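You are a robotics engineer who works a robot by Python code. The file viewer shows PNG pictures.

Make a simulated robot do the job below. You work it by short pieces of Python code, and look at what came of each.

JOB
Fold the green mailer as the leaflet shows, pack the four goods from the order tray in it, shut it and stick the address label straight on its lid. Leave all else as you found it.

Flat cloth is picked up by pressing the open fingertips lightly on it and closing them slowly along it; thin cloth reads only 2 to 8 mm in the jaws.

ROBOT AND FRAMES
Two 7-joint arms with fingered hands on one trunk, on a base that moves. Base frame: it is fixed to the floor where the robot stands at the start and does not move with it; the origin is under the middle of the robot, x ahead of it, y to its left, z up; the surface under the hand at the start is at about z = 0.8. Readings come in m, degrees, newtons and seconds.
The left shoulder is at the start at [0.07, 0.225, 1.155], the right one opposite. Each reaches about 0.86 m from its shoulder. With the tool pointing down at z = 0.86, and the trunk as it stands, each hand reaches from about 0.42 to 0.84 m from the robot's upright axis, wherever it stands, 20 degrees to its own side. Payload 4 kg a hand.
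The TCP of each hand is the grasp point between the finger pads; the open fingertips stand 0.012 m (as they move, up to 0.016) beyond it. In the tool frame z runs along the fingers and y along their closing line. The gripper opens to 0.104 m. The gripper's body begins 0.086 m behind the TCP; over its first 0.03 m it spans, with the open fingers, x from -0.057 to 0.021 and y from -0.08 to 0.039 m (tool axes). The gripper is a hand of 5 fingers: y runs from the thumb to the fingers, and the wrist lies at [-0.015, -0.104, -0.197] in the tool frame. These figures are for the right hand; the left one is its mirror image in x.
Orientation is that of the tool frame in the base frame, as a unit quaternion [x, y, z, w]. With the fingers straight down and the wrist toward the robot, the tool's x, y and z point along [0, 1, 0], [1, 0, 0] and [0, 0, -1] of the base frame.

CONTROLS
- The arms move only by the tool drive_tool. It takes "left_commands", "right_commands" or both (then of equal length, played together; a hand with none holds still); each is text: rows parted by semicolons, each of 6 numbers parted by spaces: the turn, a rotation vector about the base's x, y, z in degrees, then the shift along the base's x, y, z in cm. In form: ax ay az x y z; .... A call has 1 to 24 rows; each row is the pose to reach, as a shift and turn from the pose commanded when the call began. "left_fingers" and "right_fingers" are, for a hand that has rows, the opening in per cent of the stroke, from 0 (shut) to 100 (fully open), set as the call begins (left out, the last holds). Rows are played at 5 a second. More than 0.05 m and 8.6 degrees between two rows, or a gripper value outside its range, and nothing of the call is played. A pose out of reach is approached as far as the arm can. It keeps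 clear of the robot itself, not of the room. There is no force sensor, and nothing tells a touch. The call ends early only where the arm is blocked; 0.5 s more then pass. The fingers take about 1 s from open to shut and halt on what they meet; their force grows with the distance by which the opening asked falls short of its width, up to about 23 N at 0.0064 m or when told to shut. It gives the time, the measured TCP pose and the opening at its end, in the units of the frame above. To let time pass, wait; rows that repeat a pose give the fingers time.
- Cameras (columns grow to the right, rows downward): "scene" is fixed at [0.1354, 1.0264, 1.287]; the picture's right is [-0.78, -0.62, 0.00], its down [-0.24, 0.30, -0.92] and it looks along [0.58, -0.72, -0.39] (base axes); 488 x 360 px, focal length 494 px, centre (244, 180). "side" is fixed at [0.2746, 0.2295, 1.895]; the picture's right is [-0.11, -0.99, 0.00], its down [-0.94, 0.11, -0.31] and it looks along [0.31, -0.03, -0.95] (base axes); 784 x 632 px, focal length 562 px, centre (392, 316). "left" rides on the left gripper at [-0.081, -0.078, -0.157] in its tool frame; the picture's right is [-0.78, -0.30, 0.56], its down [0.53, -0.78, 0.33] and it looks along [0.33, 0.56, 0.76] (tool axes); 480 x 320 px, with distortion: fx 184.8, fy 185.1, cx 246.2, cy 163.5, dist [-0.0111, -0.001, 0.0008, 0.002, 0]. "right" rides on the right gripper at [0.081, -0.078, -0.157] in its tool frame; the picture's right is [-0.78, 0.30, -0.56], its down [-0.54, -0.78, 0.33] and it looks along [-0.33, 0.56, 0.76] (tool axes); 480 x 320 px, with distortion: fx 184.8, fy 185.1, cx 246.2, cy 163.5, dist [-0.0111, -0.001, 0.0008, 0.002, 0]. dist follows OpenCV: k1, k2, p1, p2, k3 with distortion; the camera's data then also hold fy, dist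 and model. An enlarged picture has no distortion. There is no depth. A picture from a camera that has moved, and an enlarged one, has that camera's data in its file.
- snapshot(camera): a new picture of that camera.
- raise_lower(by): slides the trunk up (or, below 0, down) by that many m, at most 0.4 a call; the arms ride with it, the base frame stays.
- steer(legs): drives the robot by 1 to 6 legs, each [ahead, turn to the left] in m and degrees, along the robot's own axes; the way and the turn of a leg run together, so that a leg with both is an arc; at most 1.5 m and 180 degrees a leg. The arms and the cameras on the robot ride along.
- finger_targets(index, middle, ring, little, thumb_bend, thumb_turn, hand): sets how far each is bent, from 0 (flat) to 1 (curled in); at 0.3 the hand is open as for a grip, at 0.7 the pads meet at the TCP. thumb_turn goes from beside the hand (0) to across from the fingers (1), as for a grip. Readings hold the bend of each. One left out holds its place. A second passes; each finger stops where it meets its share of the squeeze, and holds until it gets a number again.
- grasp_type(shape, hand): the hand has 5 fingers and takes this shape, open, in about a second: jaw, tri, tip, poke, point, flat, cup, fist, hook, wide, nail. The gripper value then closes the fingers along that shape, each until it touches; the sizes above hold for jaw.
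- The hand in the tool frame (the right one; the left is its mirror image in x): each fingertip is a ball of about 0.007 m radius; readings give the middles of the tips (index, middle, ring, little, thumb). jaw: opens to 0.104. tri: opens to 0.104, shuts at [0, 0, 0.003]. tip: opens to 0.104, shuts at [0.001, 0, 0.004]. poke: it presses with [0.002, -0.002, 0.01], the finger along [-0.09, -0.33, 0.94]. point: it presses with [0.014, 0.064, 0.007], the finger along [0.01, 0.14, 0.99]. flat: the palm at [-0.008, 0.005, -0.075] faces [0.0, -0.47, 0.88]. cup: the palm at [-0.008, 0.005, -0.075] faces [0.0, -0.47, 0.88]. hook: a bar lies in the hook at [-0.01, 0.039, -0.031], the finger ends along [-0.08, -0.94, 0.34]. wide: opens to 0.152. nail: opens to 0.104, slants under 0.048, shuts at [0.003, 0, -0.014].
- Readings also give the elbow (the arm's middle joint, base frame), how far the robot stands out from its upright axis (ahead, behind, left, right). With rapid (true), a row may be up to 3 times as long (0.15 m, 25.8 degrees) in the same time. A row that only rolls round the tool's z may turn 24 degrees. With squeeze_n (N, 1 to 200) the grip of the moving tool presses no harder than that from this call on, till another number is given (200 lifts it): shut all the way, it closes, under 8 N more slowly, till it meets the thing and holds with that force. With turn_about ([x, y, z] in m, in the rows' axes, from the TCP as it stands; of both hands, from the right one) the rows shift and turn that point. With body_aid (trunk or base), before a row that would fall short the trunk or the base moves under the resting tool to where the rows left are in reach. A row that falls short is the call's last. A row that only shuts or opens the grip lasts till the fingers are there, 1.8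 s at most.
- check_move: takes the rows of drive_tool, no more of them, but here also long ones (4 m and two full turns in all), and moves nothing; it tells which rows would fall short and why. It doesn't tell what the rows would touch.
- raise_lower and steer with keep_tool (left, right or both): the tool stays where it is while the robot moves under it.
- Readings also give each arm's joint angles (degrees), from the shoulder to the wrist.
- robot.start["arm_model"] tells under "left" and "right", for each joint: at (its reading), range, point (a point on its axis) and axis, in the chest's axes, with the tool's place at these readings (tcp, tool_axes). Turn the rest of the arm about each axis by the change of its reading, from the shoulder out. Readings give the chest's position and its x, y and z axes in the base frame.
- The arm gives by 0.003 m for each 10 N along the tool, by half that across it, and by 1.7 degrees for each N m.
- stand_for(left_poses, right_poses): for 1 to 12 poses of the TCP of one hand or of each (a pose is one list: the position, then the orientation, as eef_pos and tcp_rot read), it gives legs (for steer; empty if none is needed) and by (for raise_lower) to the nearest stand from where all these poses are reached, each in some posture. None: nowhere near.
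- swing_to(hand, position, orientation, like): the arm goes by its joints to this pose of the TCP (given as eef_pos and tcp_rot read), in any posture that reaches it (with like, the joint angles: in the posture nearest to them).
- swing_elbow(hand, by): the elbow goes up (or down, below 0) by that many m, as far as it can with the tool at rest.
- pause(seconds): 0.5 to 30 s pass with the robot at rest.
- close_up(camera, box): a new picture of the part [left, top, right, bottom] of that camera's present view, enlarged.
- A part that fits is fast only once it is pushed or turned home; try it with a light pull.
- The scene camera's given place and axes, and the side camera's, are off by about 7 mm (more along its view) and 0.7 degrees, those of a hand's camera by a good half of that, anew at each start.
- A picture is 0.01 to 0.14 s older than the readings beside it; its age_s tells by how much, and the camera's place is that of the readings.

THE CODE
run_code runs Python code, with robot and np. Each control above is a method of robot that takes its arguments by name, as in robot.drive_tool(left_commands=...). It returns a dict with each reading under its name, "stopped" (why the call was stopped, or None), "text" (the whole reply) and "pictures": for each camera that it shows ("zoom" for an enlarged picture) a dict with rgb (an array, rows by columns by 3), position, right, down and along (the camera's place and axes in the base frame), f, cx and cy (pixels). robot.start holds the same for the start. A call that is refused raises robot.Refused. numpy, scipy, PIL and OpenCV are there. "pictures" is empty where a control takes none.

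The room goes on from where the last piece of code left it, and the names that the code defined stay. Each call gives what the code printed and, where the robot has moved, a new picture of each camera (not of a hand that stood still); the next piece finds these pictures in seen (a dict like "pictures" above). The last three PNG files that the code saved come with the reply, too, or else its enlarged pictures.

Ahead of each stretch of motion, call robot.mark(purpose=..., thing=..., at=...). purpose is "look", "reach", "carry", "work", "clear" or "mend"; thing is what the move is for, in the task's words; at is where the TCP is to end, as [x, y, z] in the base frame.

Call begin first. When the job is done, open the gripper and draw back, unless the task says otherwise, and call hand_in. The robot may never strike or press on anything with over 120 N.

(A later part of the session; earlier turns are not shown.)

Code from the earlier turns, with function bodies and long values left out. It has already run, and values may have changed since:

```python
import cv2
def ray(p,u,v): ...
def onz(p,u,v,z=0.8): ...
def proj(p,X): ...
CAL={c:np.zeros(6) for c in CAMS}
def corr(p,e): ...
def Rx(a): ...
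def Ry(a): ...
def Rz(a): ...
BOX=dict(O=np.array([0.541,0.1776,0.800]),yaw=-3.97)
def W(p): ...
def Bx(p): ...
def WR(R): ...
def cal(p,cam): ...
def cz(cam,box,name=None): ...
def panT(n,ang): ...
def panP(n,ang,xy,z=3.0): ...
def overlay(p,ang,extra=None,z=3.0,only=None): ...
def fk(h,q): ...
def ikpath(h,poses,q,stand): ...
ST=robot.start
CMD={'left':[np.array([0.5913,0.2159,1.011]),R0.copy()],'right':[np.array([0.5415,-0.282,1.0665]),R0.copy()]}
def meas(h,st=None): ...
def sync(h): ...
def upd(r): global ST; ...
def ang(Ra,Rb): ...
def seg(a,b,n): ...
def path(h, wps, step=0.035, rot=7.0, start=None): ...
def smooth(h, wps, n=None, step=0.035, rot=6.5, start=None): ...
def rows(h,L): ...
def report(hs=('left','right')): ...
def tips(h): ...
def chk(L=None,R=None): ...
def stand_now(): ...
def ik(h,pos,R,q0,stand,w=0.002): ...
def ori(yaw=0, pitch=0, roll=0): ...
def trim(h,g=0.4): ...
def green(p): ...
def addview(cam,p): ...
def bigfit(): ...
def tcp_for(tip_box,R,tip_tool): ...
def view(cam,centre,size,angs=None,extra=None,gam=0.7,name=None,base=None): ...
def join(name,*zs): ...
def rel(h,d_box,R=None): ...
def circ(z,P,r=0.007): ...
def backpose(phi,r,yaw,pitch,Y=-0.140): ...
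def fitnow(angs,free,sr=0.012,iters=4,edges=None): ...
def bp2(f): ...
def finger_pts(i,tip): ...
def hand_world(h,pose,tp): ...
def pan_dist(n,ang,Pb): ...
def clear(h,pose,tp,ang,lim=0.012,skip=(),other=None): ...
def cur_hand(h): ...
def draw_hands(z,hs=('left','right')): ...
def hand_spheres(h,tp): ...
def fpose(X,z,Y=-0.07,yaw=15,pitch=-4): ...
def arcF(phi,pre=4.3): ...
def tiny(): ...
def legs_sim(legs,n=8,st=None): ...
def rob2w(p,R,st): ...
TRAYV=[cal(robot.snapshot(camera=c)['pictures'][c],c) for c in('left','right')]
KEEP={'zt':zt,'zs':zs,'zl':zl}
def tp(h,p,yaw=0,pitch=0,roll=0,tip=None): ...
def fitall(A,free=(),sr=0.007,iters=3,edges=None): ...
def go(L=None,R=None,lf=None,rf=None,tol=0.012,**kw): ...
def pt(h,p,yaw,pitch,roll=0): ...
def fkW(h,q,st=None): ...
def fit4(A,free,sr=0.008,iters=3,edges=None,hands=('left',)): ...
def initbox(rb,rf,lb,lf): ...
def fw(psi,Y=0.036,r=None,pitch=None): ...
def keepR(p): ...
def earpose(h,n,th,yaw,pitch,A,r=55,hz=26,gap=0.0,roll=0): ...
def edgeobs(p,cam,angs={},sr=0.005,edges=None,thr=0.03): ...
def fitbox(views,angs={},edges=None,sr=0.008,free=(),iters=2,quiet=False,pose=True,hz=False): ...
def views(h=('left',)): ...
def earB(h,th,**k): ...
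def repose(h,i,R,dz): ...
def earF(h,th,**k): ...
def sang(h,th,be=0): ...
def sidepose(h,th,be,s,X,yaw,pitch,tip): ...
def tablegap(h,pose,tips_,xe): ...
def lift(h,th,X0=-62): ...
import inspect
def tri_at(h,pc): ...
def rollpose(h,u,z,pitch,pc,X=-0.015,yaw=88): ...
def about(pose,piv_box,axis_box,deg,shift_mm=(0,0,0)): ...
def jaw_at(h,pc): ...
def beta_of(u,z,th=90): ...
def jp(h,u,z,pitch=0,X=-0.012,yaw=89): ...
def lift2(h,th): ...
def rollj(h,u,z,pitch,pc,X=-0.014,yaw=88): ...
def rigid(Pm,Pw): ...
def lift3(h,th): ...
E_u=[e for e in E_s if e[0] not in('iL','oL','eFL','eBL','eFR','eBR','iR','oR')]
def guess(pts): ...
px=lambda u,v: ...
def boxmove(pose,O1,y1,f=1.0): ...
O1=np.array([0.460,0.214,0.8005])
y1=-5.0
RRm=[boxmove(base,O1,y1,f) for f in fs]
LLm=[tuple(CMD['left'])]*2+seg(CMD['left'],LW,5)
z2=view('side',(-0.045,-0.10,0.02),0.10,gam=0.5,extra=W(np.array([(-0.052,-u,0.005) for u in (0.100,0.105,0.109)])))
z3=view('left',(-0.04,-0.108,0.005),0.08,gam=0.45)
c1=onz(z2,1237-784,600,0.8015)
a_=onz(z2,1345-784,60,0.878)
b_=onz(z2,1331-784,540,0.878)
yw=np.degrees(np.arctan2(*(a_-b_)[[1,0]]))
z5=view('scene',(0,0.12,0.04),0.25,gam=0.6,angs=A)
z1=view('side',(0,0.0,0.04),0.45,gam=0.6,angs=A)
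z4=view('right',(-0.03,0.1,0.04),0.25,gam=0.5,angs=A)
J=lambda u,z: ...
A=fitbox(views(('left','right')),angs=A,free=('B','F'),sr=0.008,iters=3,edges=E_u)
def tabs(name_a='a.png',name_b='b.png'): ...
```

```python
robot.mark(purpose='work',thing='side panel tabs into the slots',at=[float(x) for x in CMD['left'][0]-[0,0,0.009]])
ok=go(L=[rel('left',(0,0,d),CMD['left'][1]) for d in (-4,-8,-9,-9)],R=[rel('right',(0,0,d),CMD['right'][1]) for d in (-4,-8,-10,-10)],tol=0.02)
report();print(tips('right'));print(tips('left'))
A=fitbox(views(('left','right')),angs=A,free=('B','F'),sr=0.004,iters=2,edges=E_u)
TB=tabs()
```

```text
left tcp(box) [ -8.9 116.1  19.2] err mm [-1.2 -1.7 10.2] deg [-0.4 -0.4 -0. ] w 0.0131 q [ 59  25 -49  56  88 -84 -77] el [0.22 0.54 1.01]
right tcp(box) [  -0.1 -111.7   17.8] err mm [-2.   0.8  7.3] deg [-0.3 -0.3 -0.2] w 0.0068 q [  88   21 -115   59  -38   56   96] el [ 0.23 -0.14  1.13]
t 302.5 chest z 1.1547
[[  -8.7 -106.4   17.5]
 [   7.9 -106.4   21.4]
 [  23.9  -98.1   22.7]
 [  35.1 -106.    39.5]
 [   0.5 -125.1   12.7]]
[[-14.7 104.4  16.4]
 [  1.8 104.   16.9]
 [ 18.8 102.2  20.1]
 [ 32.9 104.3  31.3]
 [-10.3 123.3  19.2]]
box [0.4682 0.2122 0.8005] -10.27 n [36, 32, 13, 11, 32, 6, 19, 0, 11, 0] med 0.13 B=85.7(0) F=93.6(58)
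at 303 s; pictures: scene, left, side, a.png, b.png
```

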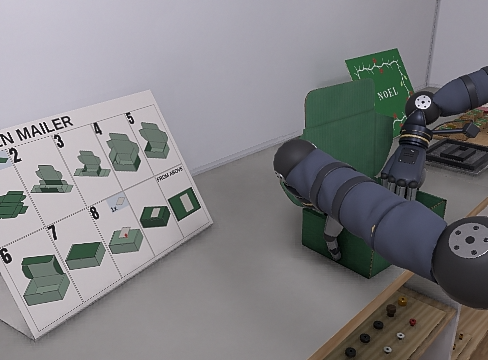

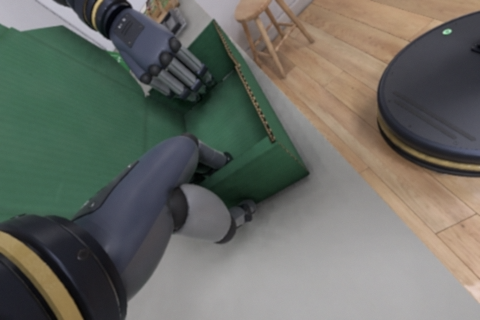

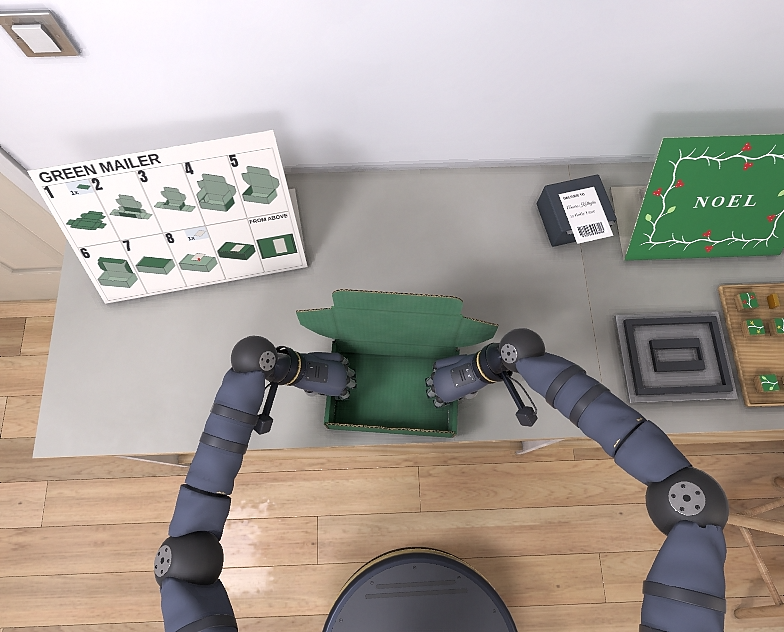

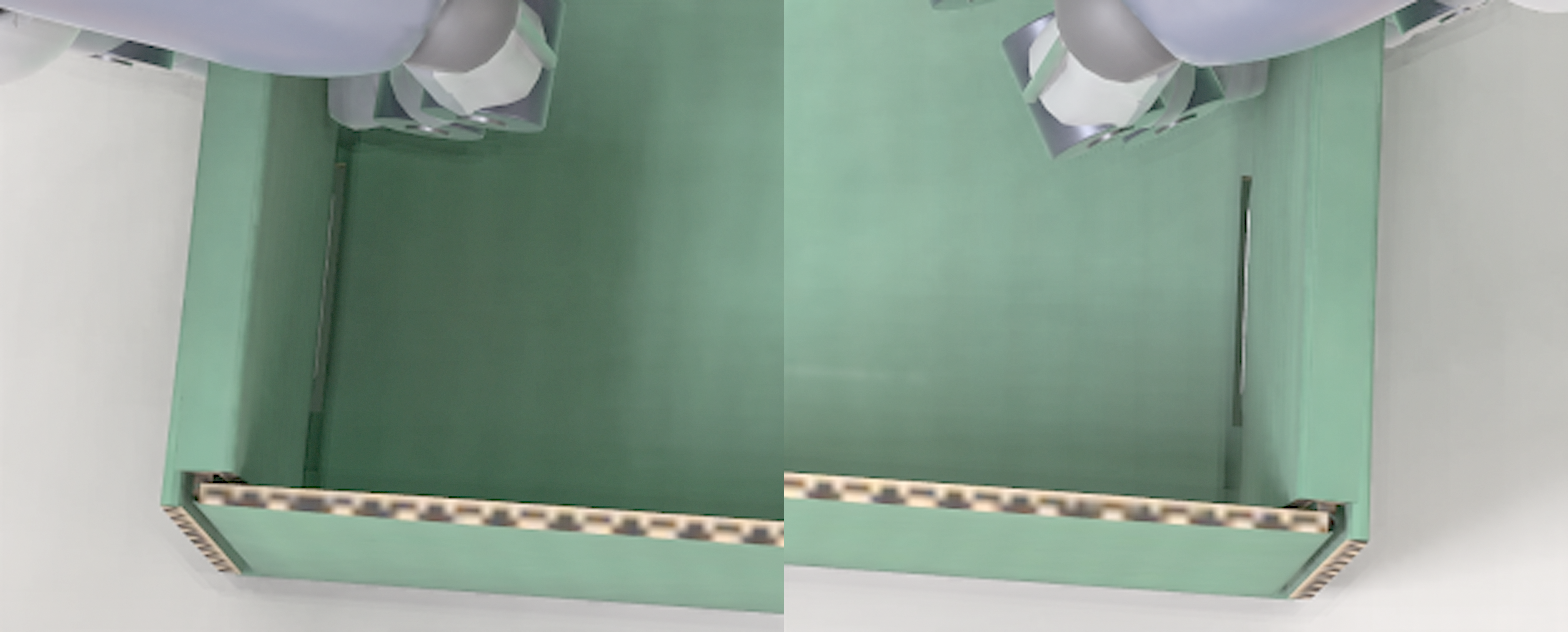

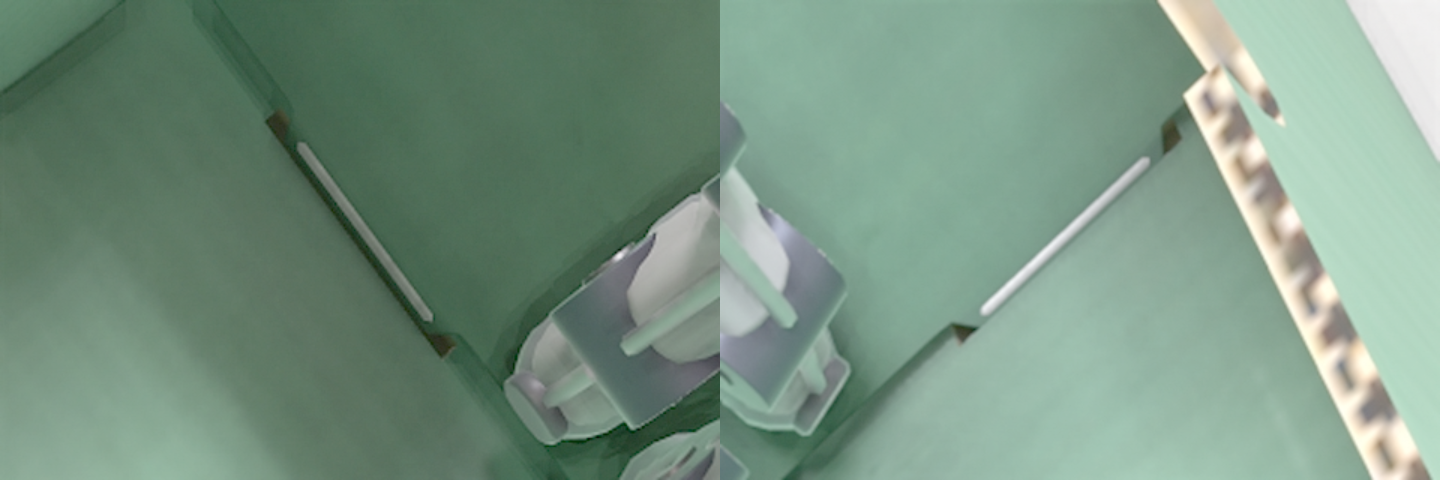

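```python
robot.mark(purpose='clear',thing='right inner side panel',at=[float(x) for x in meas('right')[0]])
upd(robot.finger_targets(index=0.61,middle=0.62,ring=0.6,little=0.62,hand='right'))
report(('right',));print(tips('right'));print(ST['right_bend'])
TB=tabs()
```

```text
right tcp(box) [  -0.1 -113.2   13.2] err mm [-2.3 -0.6  2.7] deg [-0.2 -0.1 -0.2] w 0.0211 q [  87   21 -115   59  -38   56   95] el [ 0.23 -0.14  1.13]
t 303.7 chest z 1.1549
[[ -14.7  -95.    11.6]
 [   3.9  -92.    11.4]
 [  18.9  -83.7   12.2]
 [  30.5  -82.7   25.2]
 [   0.4 -126.9    9. ]]
[0.61, 0.62, 0.6, 0.63, 0.72, 0.99]
at 304 s; pictures: scene, right, side, a.png, b.png
```

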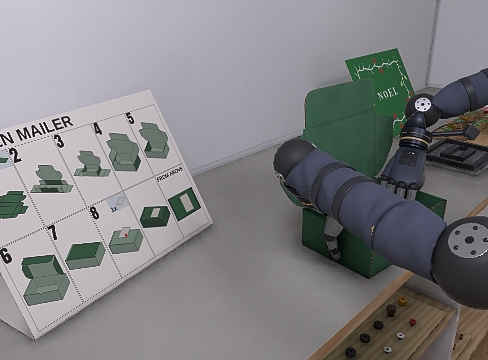

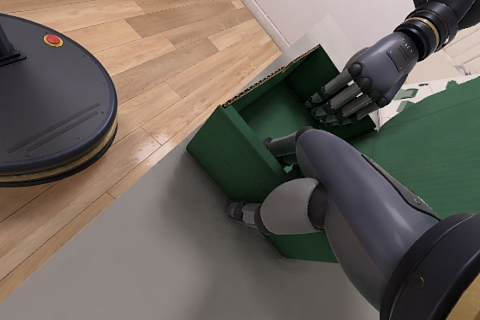

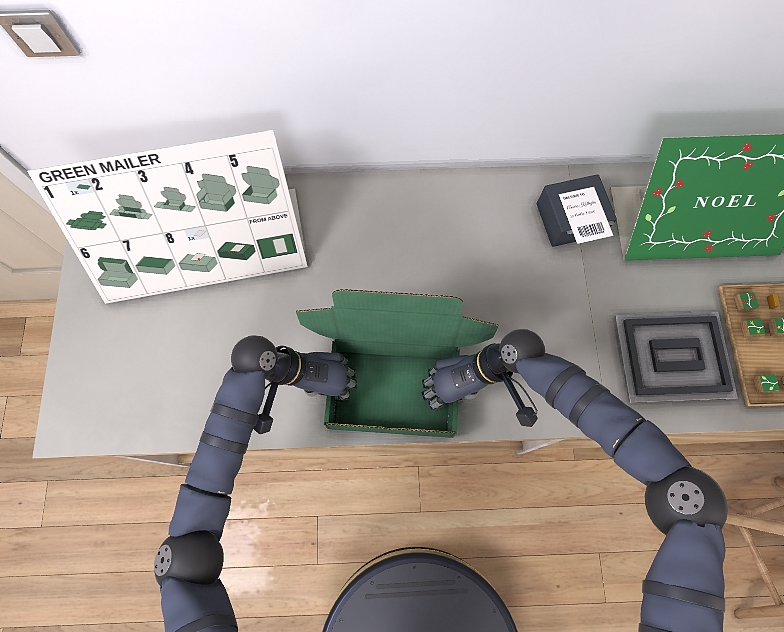

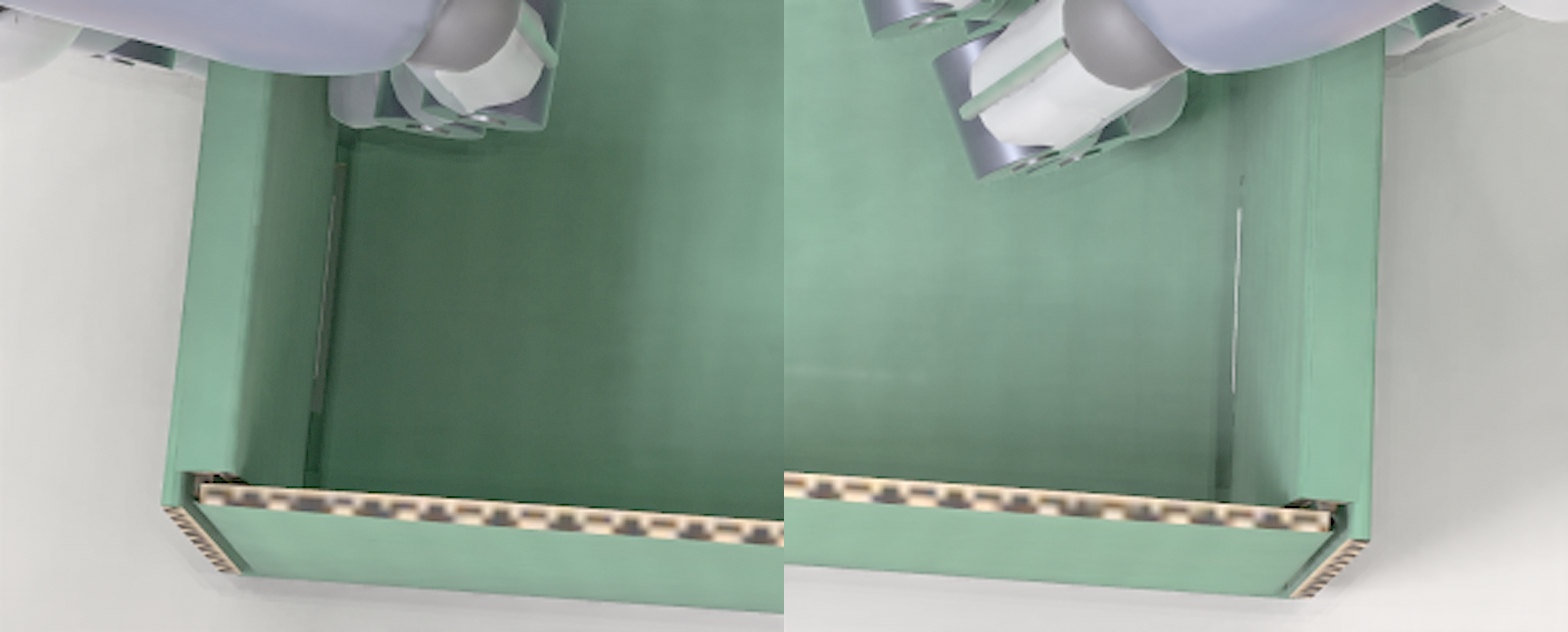

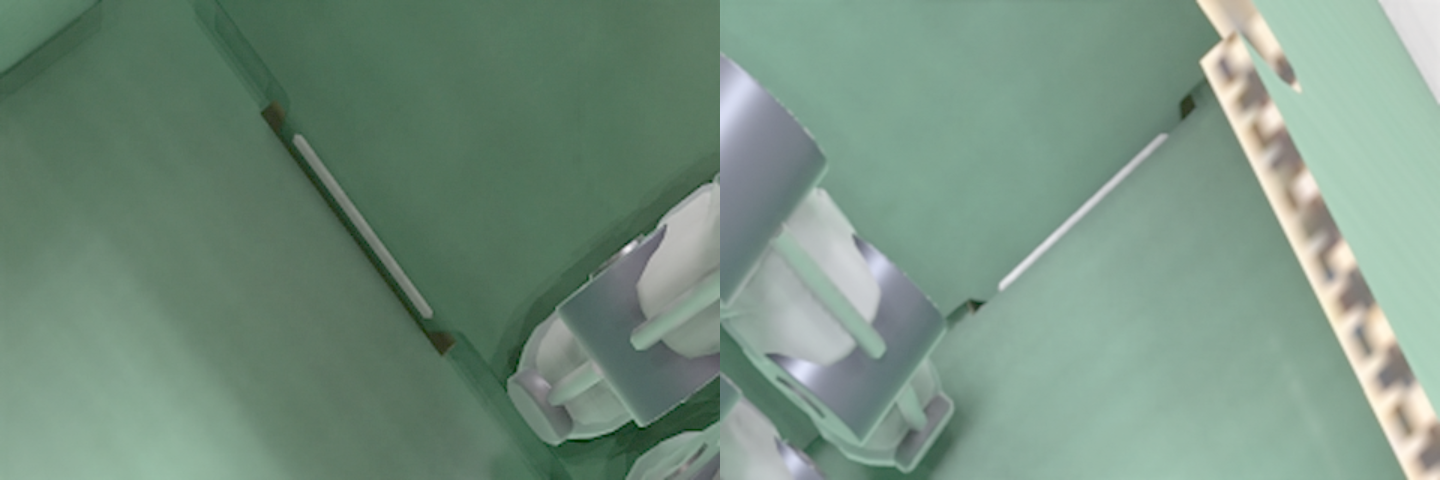

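```python
upd(robot.finger_targets(thumb_bend=0.6,hand='right'))
print(tips('right')[[0,1,4]])
za=view('side',(-0.045,-0.10,0.02),0.10,gam=0.5);zd=view('left',(-0.04,-0.108,0.005),0.075,gam=0.45)
join('c.png',za,zd)
report();print(tips('left'))
```

```text
[[ -15.1  -93.3   10.6]
 [   4.3  -91.2   10.2]
 [   8.4 -144.7    7. ]]
left tcp(box) [ -8.7 115.8  19.1] err mm [-1.  -2.  10.1] deg [-0.4 -0.2 -0. ] w 0.0131 q [ 59  25 -49  56  88 -84 -77] el [0.22 0.54 1.01]
right tcp(box) [  -0.5 -111.5   12.2] err mm [-2.4  1.1  1.7] deg [-0.1 -0.1 -0.2] w 0.0409 q [  87   21 -115   59  -38   56   95] el [ 0.23 -0.14  1.13]
t 305.0 chest z 1.1549
[[-15.4 104.7  16. ]
 [  1.8 104.7  16.1]
 [ 19.  102.9  18.7]
 [ 33.3 104.8  31.9]
 [-10.3 123.8  17.9]]
at 305 s; pictures: scene, right, side, c.png
```

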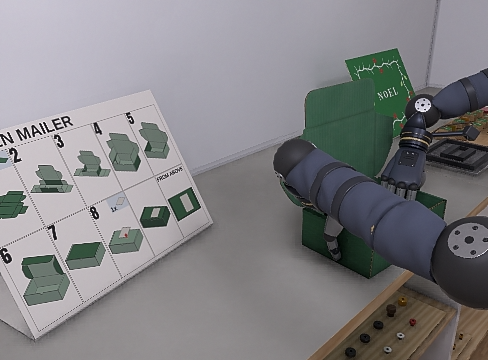

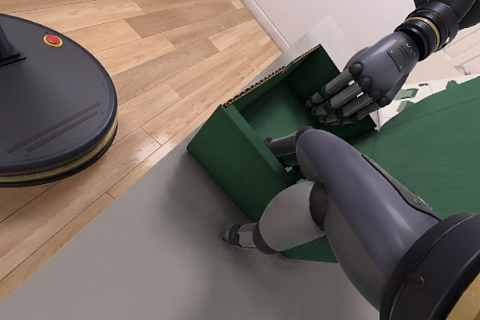

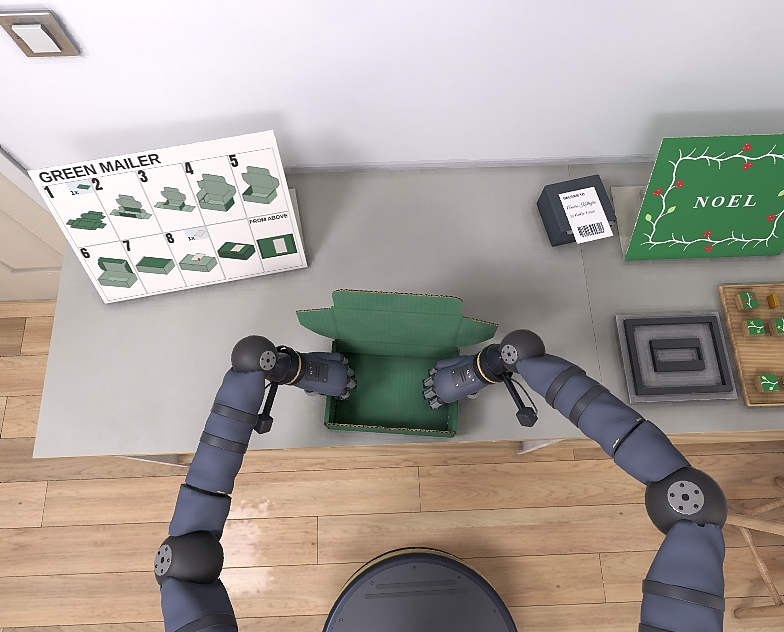

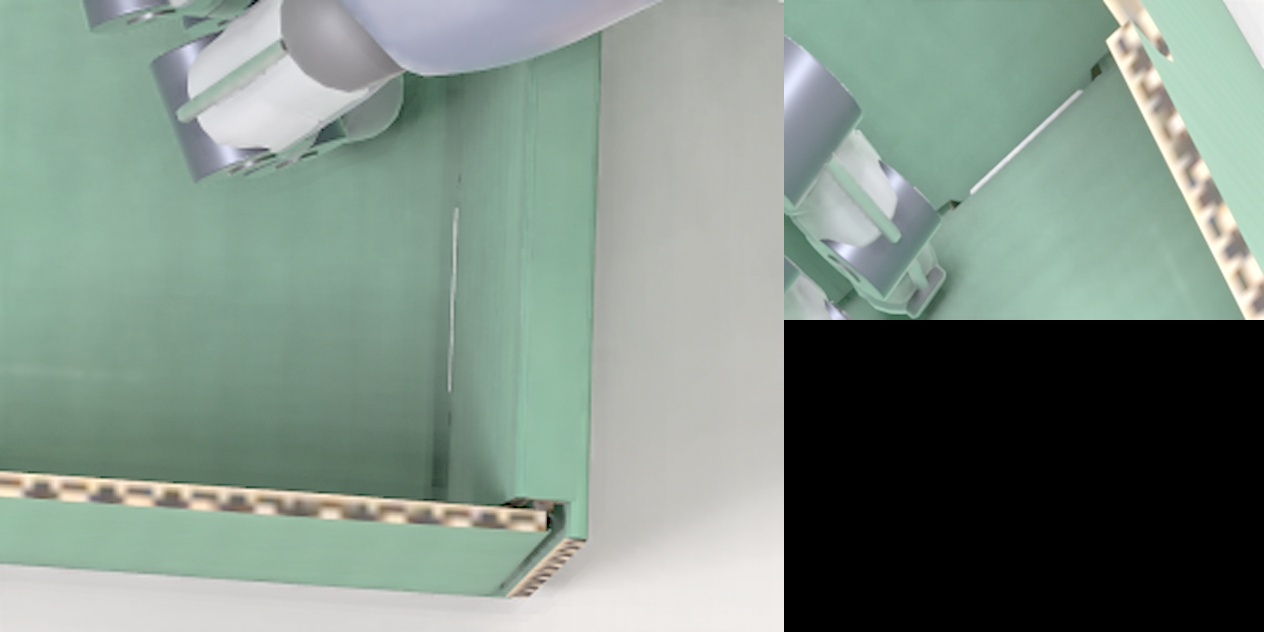

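```python
robot.mark(purpose='clear',thing='left inner side panel',at=[float(x) for x in meas('left')[0]])
upd(robot.finger_targets(index=0.58,middle=0.58,ring=0.56,little=0.58,hand='left'))
report(('left',));print(tips('left'));print(ST['left_bend'])
TB=tabs()
```

```text
left tcp(box) [-11.5 117.2  12.8] err mm [-3.5 -0.1  3.8] deg [-0.2  0.   0.1] w 0.0193 q [ 58  25 -50  56  88 -84 -77] el [0.22 0.54 1.01]
t 306.3 chest z 1.1551
[[-17.2  91.5  10.2]
 [  0.3  94.7   9.7]
 [ 16.8  91.6  13.5]
 [ 29.7  92.3  25. ]
 [-13.1 125.2  11.7]]
[0.56, 0.58, 0.57, 0.58, 0.65, 1.0]
at 306 s; pictures: scene, right, left, side, a.png, b.png
```

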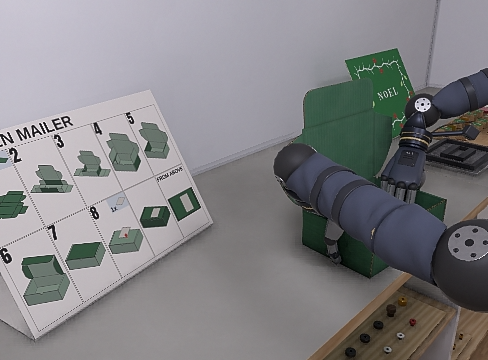

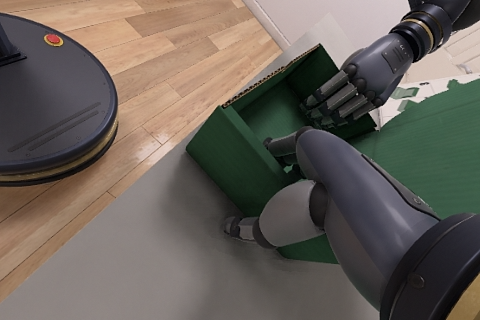

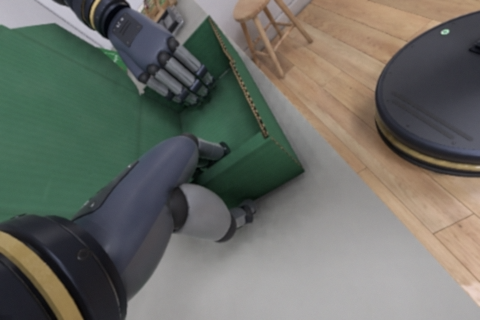

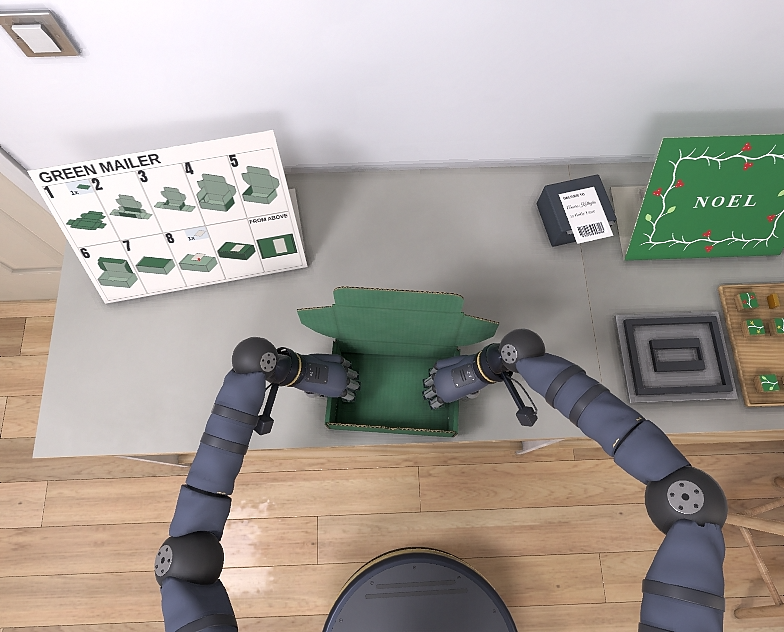

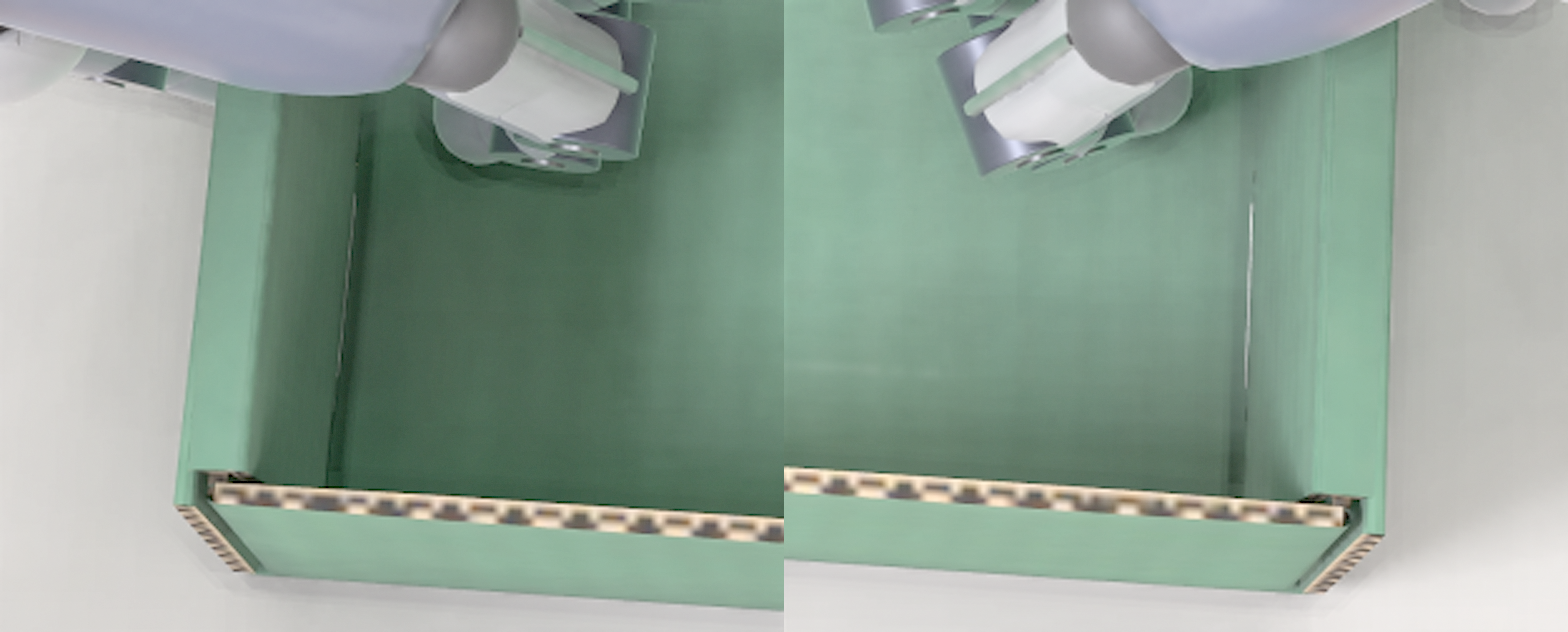

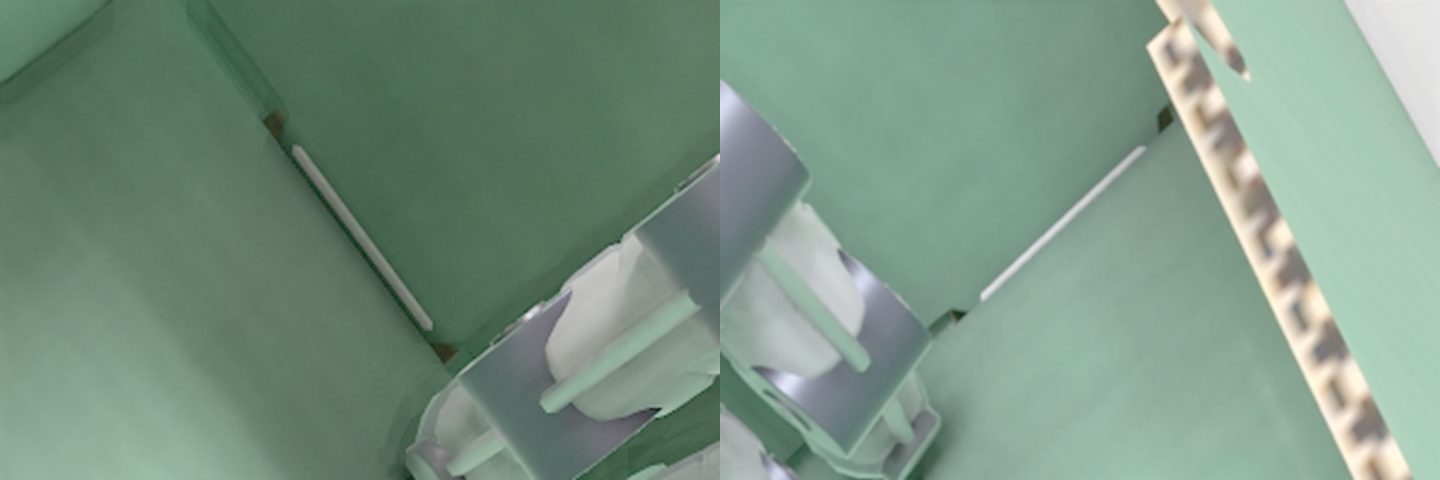

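```python
A=fitbox(views(('left','right')),angs=A,free=('B','F'),sr=0.004,iters=2,edges=E_u)
za,zb,zc,zd=TB
for n,z_,top,bot in (('left',za,(178,506),(249,573)),('right',zb,(1384-784,537),(1317-784,593))):
    print(n,'top',(Bx(onz(z_,*top,0.8775))*1e3).round(1),'bottom',(Bx(onz(z_,*bot,0.802))*1e3).round(1))
for c in ('left','right'): print(c,(Bx(cal(robot.snapshot(camera=c)['pictures'][c],c)['position'])*1e3).round())
zc=view('right',(-0.04,0.109,0.004),0.05,gam=0.45);zd=view('left',(-0.04,-0.109,0.004),0.05,gam=0.45)
ze=view('right',(0.04,0.109,0.004),0.09,gam=0.45);zf=view('left',(0.04,-0.109,0.004),0.09,gam=0.45)
up=lambda z,f=1.6:cv2.resize(z['im'],None,fx=f,fy=f,interpolation=cv2.INTER_CUBIC)
join('a.png',up(zc),up(zd));join('b.png',up(ze),up(zf))
zg=view('scene',(0.075,0.115,0.07),0.05,gam=0.5);zh=view('left',(-0.075,0.115,0.075),0.04,gam=0.5);zi=view('right',(-0.075,-0.115,0.075),0.04,gam=0.5)
join('c.png',zg,zh,zi)
```

```text
box [0.4686 0.2107 0.8005] -10.13 n [35, 33, 12, 11, 31, 3, 21, 0, 22, 0] med 0.15 B=84.8(0) F=93.3(71) 
left top [-77.9 119.   77. ] bottom [-77.1 118.7   1.5]
right top [ -77.8 -119.7   77. ] bottom [ -76.8 -119.4    1.5]
left [-99. 193. 174.]
right [ -54. -207.  167.]
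at 306 s; pictures: a.png, b.png, c.png
```

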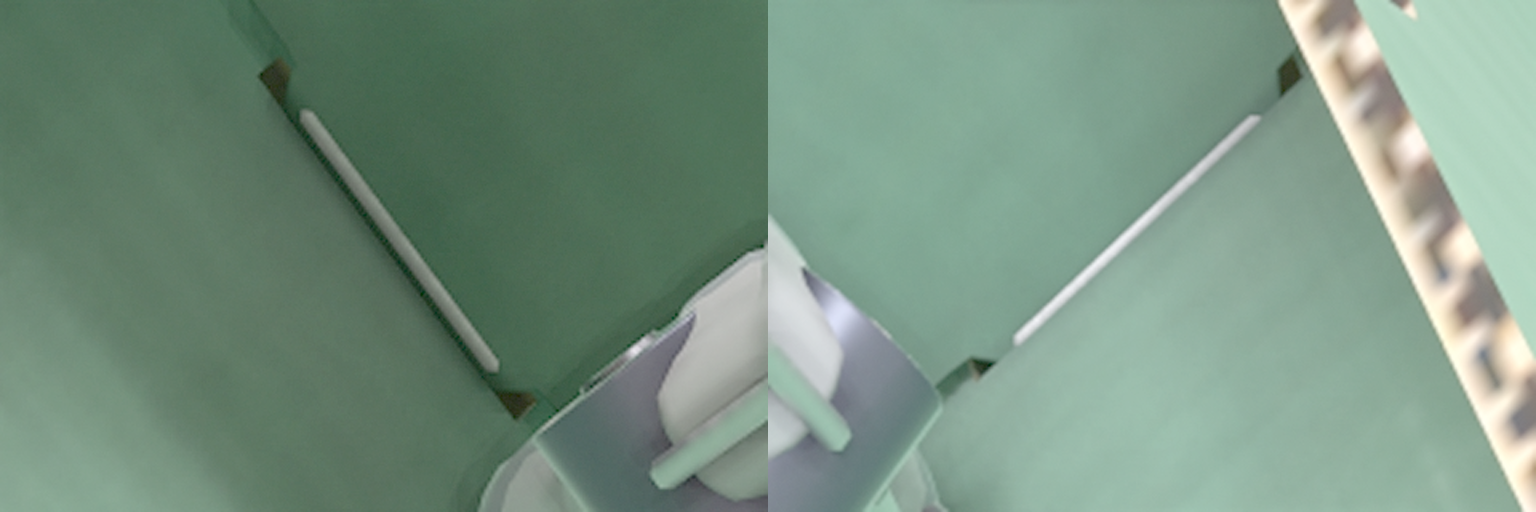

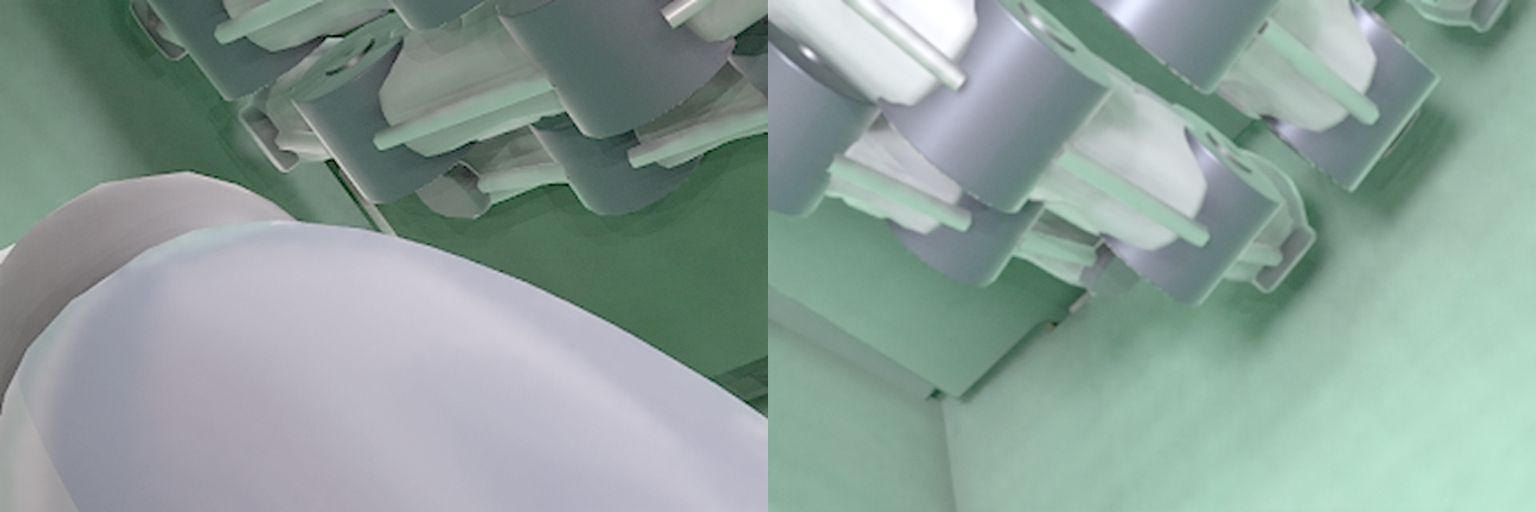

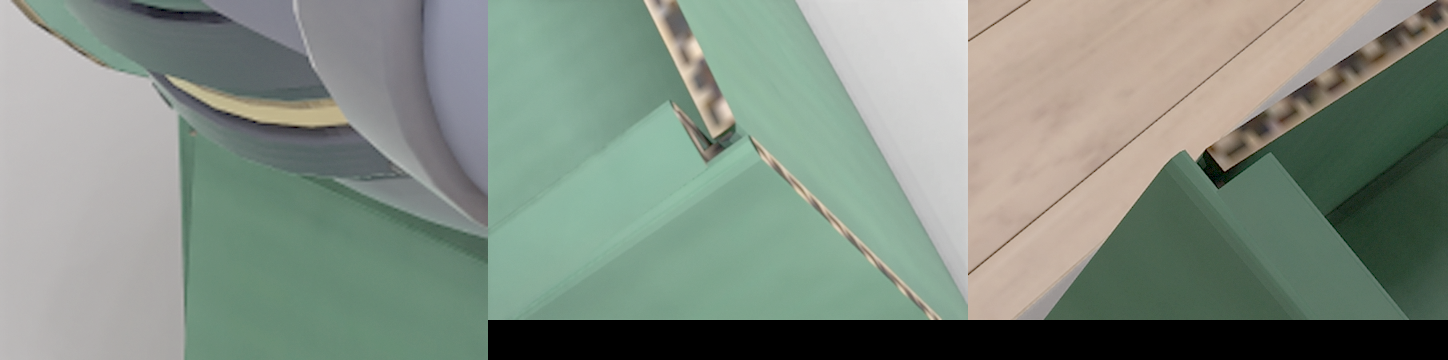

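```python
print(type(KEEP),type(TRAYV))
def desc(o,n=''):
    if isinstance(o,dict) and 'rgb' in o: print(n,np.asarray(o['rgb']).shape,np.round(o['position'],2),np.round(o['along'],2),round(o['f']))
    elif isinstance(o,dict):
        for k,v in o.items(): desc(v,n+'/'+str(k))
    elif isinstance(o,(list,tuple)):
        for k,v in enumerate(o): desc(v,n+'/'+str(k))
desc(KEEP,'KEEP');desc(TRAYV,'TRAYV')
print(ST['stands out'],ST['trunk travel left (down, up)'],ST['robot x, y, heading'])
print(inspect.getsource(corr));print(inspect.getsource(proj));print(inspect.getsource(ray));print(CAL)
tiny()
```

```text
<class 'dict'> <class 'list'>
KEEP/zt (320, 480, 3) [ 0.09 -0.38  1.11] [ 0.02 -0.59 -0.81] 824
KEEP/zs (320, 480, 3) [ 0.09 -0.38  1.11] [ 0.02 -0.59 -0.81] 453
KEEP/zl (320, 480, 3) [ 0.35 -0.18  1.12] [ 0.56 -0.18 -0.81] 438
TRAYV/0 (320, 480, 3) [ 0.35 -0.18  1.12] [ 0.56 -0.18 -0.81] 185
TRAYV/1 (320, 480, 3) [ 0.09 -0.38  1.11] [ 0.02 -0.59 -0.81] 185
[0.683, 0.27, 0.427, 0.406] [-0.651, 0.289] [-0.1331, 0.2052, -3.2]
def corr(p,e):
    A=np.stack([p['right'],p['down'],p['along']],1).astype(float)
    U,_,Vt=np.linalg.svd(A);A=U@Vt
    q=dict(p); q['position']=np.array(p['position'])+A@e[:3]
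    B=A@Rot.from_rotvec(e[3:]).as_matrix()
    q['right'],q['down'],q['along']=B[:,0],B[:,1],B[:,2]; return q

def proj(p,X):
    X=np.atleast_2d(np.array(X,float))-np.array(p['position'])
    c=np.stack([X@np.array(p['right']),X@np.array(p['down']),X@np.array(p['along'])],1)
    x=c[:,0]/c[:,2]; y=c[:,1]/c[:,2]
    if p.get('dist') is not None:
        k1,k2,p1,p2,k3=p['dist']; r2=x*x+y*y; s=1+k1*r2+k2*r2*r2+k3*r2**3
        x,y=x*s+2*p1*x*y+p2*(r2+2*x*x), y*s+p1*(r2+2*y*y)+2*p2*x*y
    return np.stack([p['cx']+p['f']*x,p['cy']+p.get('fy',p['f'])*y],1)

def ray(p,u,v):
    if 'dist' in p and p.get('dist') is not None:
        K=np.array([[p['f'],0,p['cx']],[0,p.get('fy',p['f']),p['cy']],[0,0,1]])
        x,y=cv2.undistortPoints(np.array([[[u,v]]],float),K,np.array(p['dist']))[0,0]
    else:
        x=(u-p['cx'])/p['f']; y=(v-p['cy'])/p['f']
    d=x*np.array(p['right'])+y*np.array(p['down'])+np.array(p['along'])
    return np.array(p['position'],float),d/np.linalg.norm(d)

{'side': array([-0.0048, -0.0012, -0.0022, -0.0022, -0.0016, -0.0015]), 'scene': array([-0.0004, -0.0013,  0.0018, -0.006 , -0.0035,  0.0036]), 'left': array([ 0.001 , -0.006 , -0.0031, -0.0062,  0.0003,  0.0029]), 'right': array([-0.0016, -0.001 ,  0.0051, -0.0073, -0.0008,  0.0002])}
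at 306 s; pictures: none, as the robot has not moved
```

```python
U8=lambda z,f=1,g=0.75:cv2.resize(np.clip((np.asarray(z['rgb'])/255.)**g*255,0,255).astype(np.uint8),None,fx=f,fy=f,interpolation=cv2.INTER_CUBIC)
join('a.png',U8(TRAYV[0],1.6),U8(TRAYV[1],1.6));join('b.png',U8(KEEP['zt'],1.6),U8(KEEP['zs'],1.6));join('c.png',U8(KEEP['zl'],1.6))
```

```text
at 306 s; pictures: a.png, b.png, c.png
```

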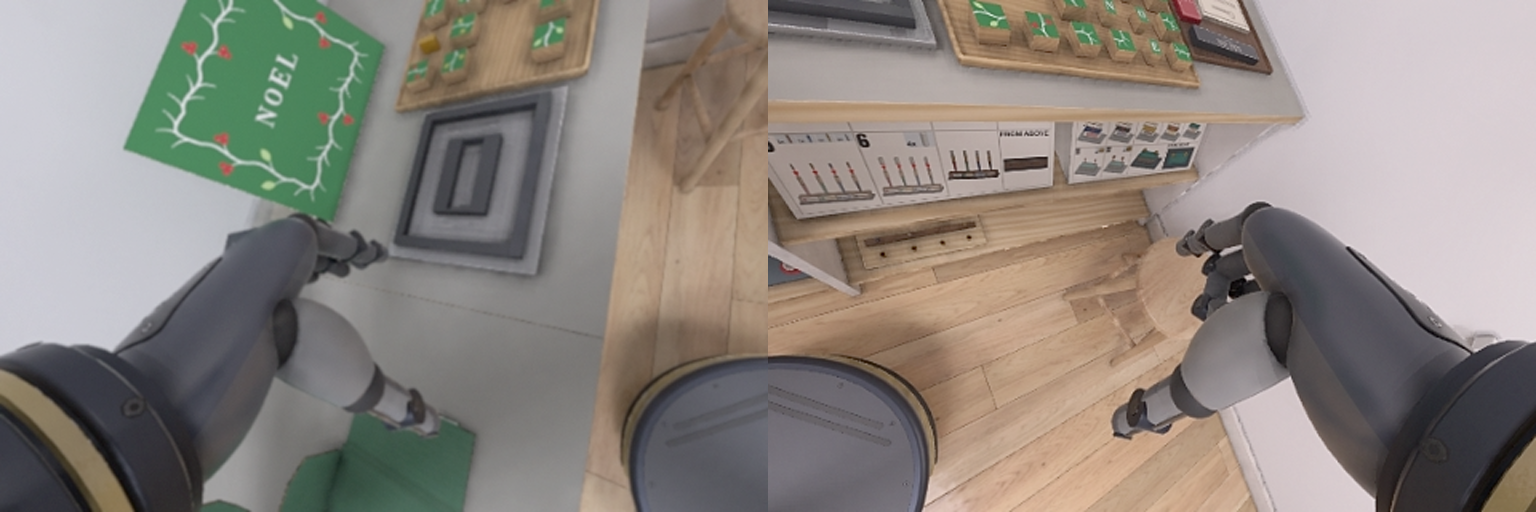

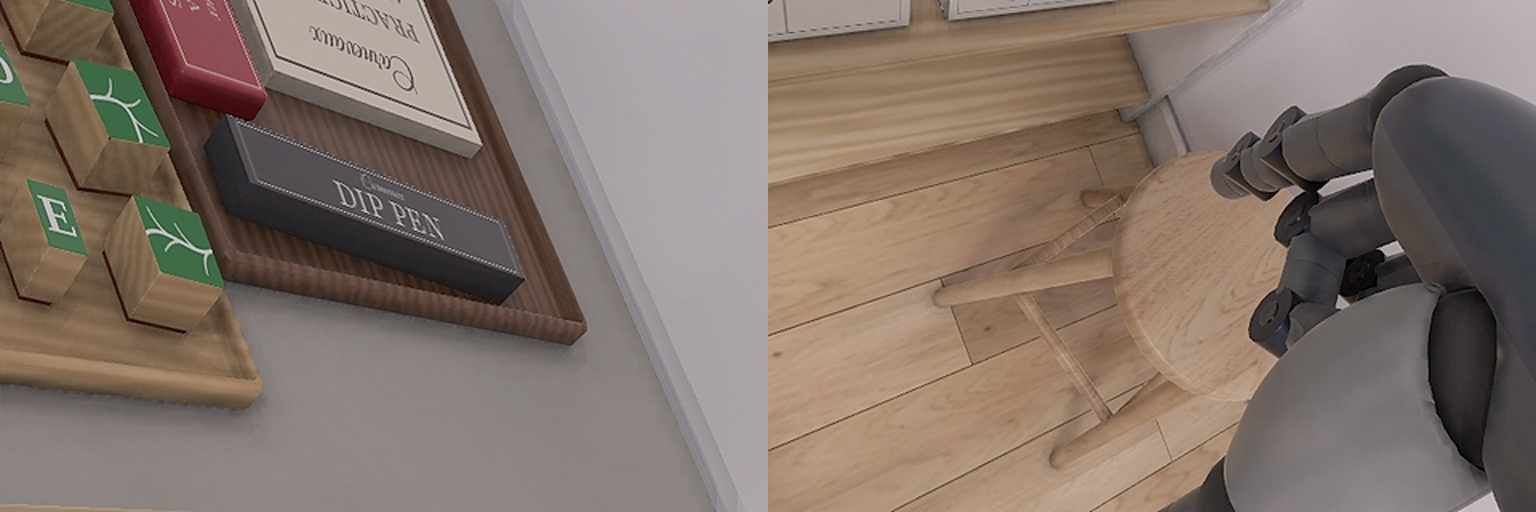

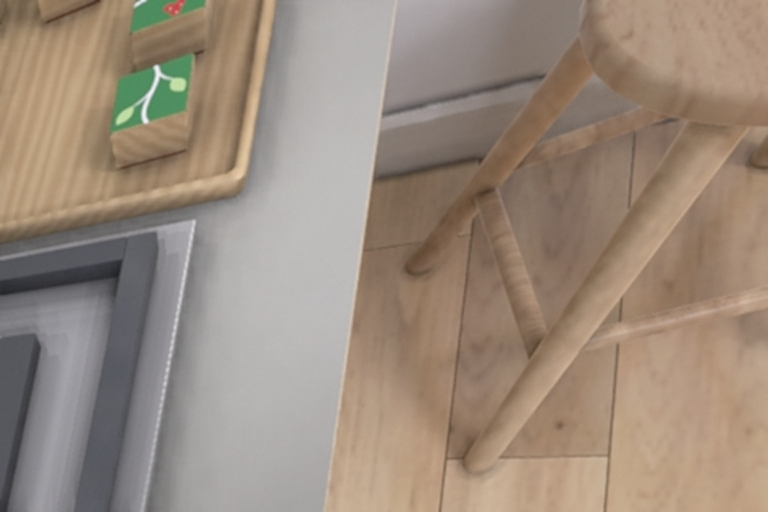

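```python
zt=cal(KEEP['zt'],'right');zs=cal(KEEP['zs'],'right');zl=cal(KEEP['zl'],'left');T1=cal(TRAYV[1],'right')
f=lambda p,u,v,z,off=0:onz(p,(u-off)/1.6,v/1.6,z).round(3)
print('tray corners',f(zt,577,345,0.8005),f(zt,226,281,0.8005),'top',f(zt,586,322,0.815))
print('pen box top',[f(zt,*q,0.825) for q in [(226,115),(505,222),(525,279),(222,176)]])
print('pad',[f(zt,*q,0.815) for q in [(272,66),(481,146)]],'red',[f(zt,*q,0.825) for q in [(185,65),(266,96)]])
print('table corner',f(zt,725,505,0.8005),f(zt,497,5,0.8005),'edge',f(T1,1298,117,0.8005,768),f(T1,800,101,0.8005,768))
print('stool legs',[f(zs,*q,0,768) for q in [(940,298),(1057,458),(1088,198)]],[f(zl,*q,0) for q in [(478,466),(418,266),(762,160)]])
print('wall base',f(T1,1222,412,0,768),f(T1,1258,505,0,768),f(zs,1145,150,0,768),f(zl,385,175,0))
print('divider foot',f(T1,853,293,0,768))
z1=cz('scene',[408,50,488,190]);z2=cz('scene',[432,80,488,122])
join('a.png',U8(z1,1.5),U8(z2,1.5))
```

```text
tray corners [ 0.378 -1.089  0.8  ] [ 0.396 -0.839  0.8  ] top [ 0.377 -1.074  0.815]
pen box top [array([ 0.445, -0.848,  0.825]), array([ 0.416, -1.018,  0.825]), array([ 0.387, -1.012,  0.825]), array([ 0.416, -0.828,  0.825])]
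pad [array([ 0.487, -0.911,  0.815]), array([ 0.47 , -1.052,  0.815])] red [array([ 0.464, -0.837,  0.825]), array([ 0.458, -0.879,  0.825])]
table corner [ 0.285 -1.166  0.8  ] [ 0.586 -1.173  0.8  ] edge [ 0.27  -1.121  0.8  ] [ 0.33 -0.34  0.8 ]
stool legs [array([ 0.133, -0.705,  0.   ]), array([-0.167, -0.766,  0.   ]), array([ 0.19 , -1.008,  0.   ])] [array([ 0.13 , -0.708,  0.   ]), array([ 0.191, -1.013,  0.   ]), array([-0.106, -1.07 ,  0.   ])]
wall base [-0.62  -1.125  0.   ] [-1.05  -1.091  0.   ] [ 0.234 -1.162  0.   ] [ 0.229 -1.175  0.   ]
divider foot [ 0.375 -0.188  0.   ]
at 306 s; pictures: a.png
```

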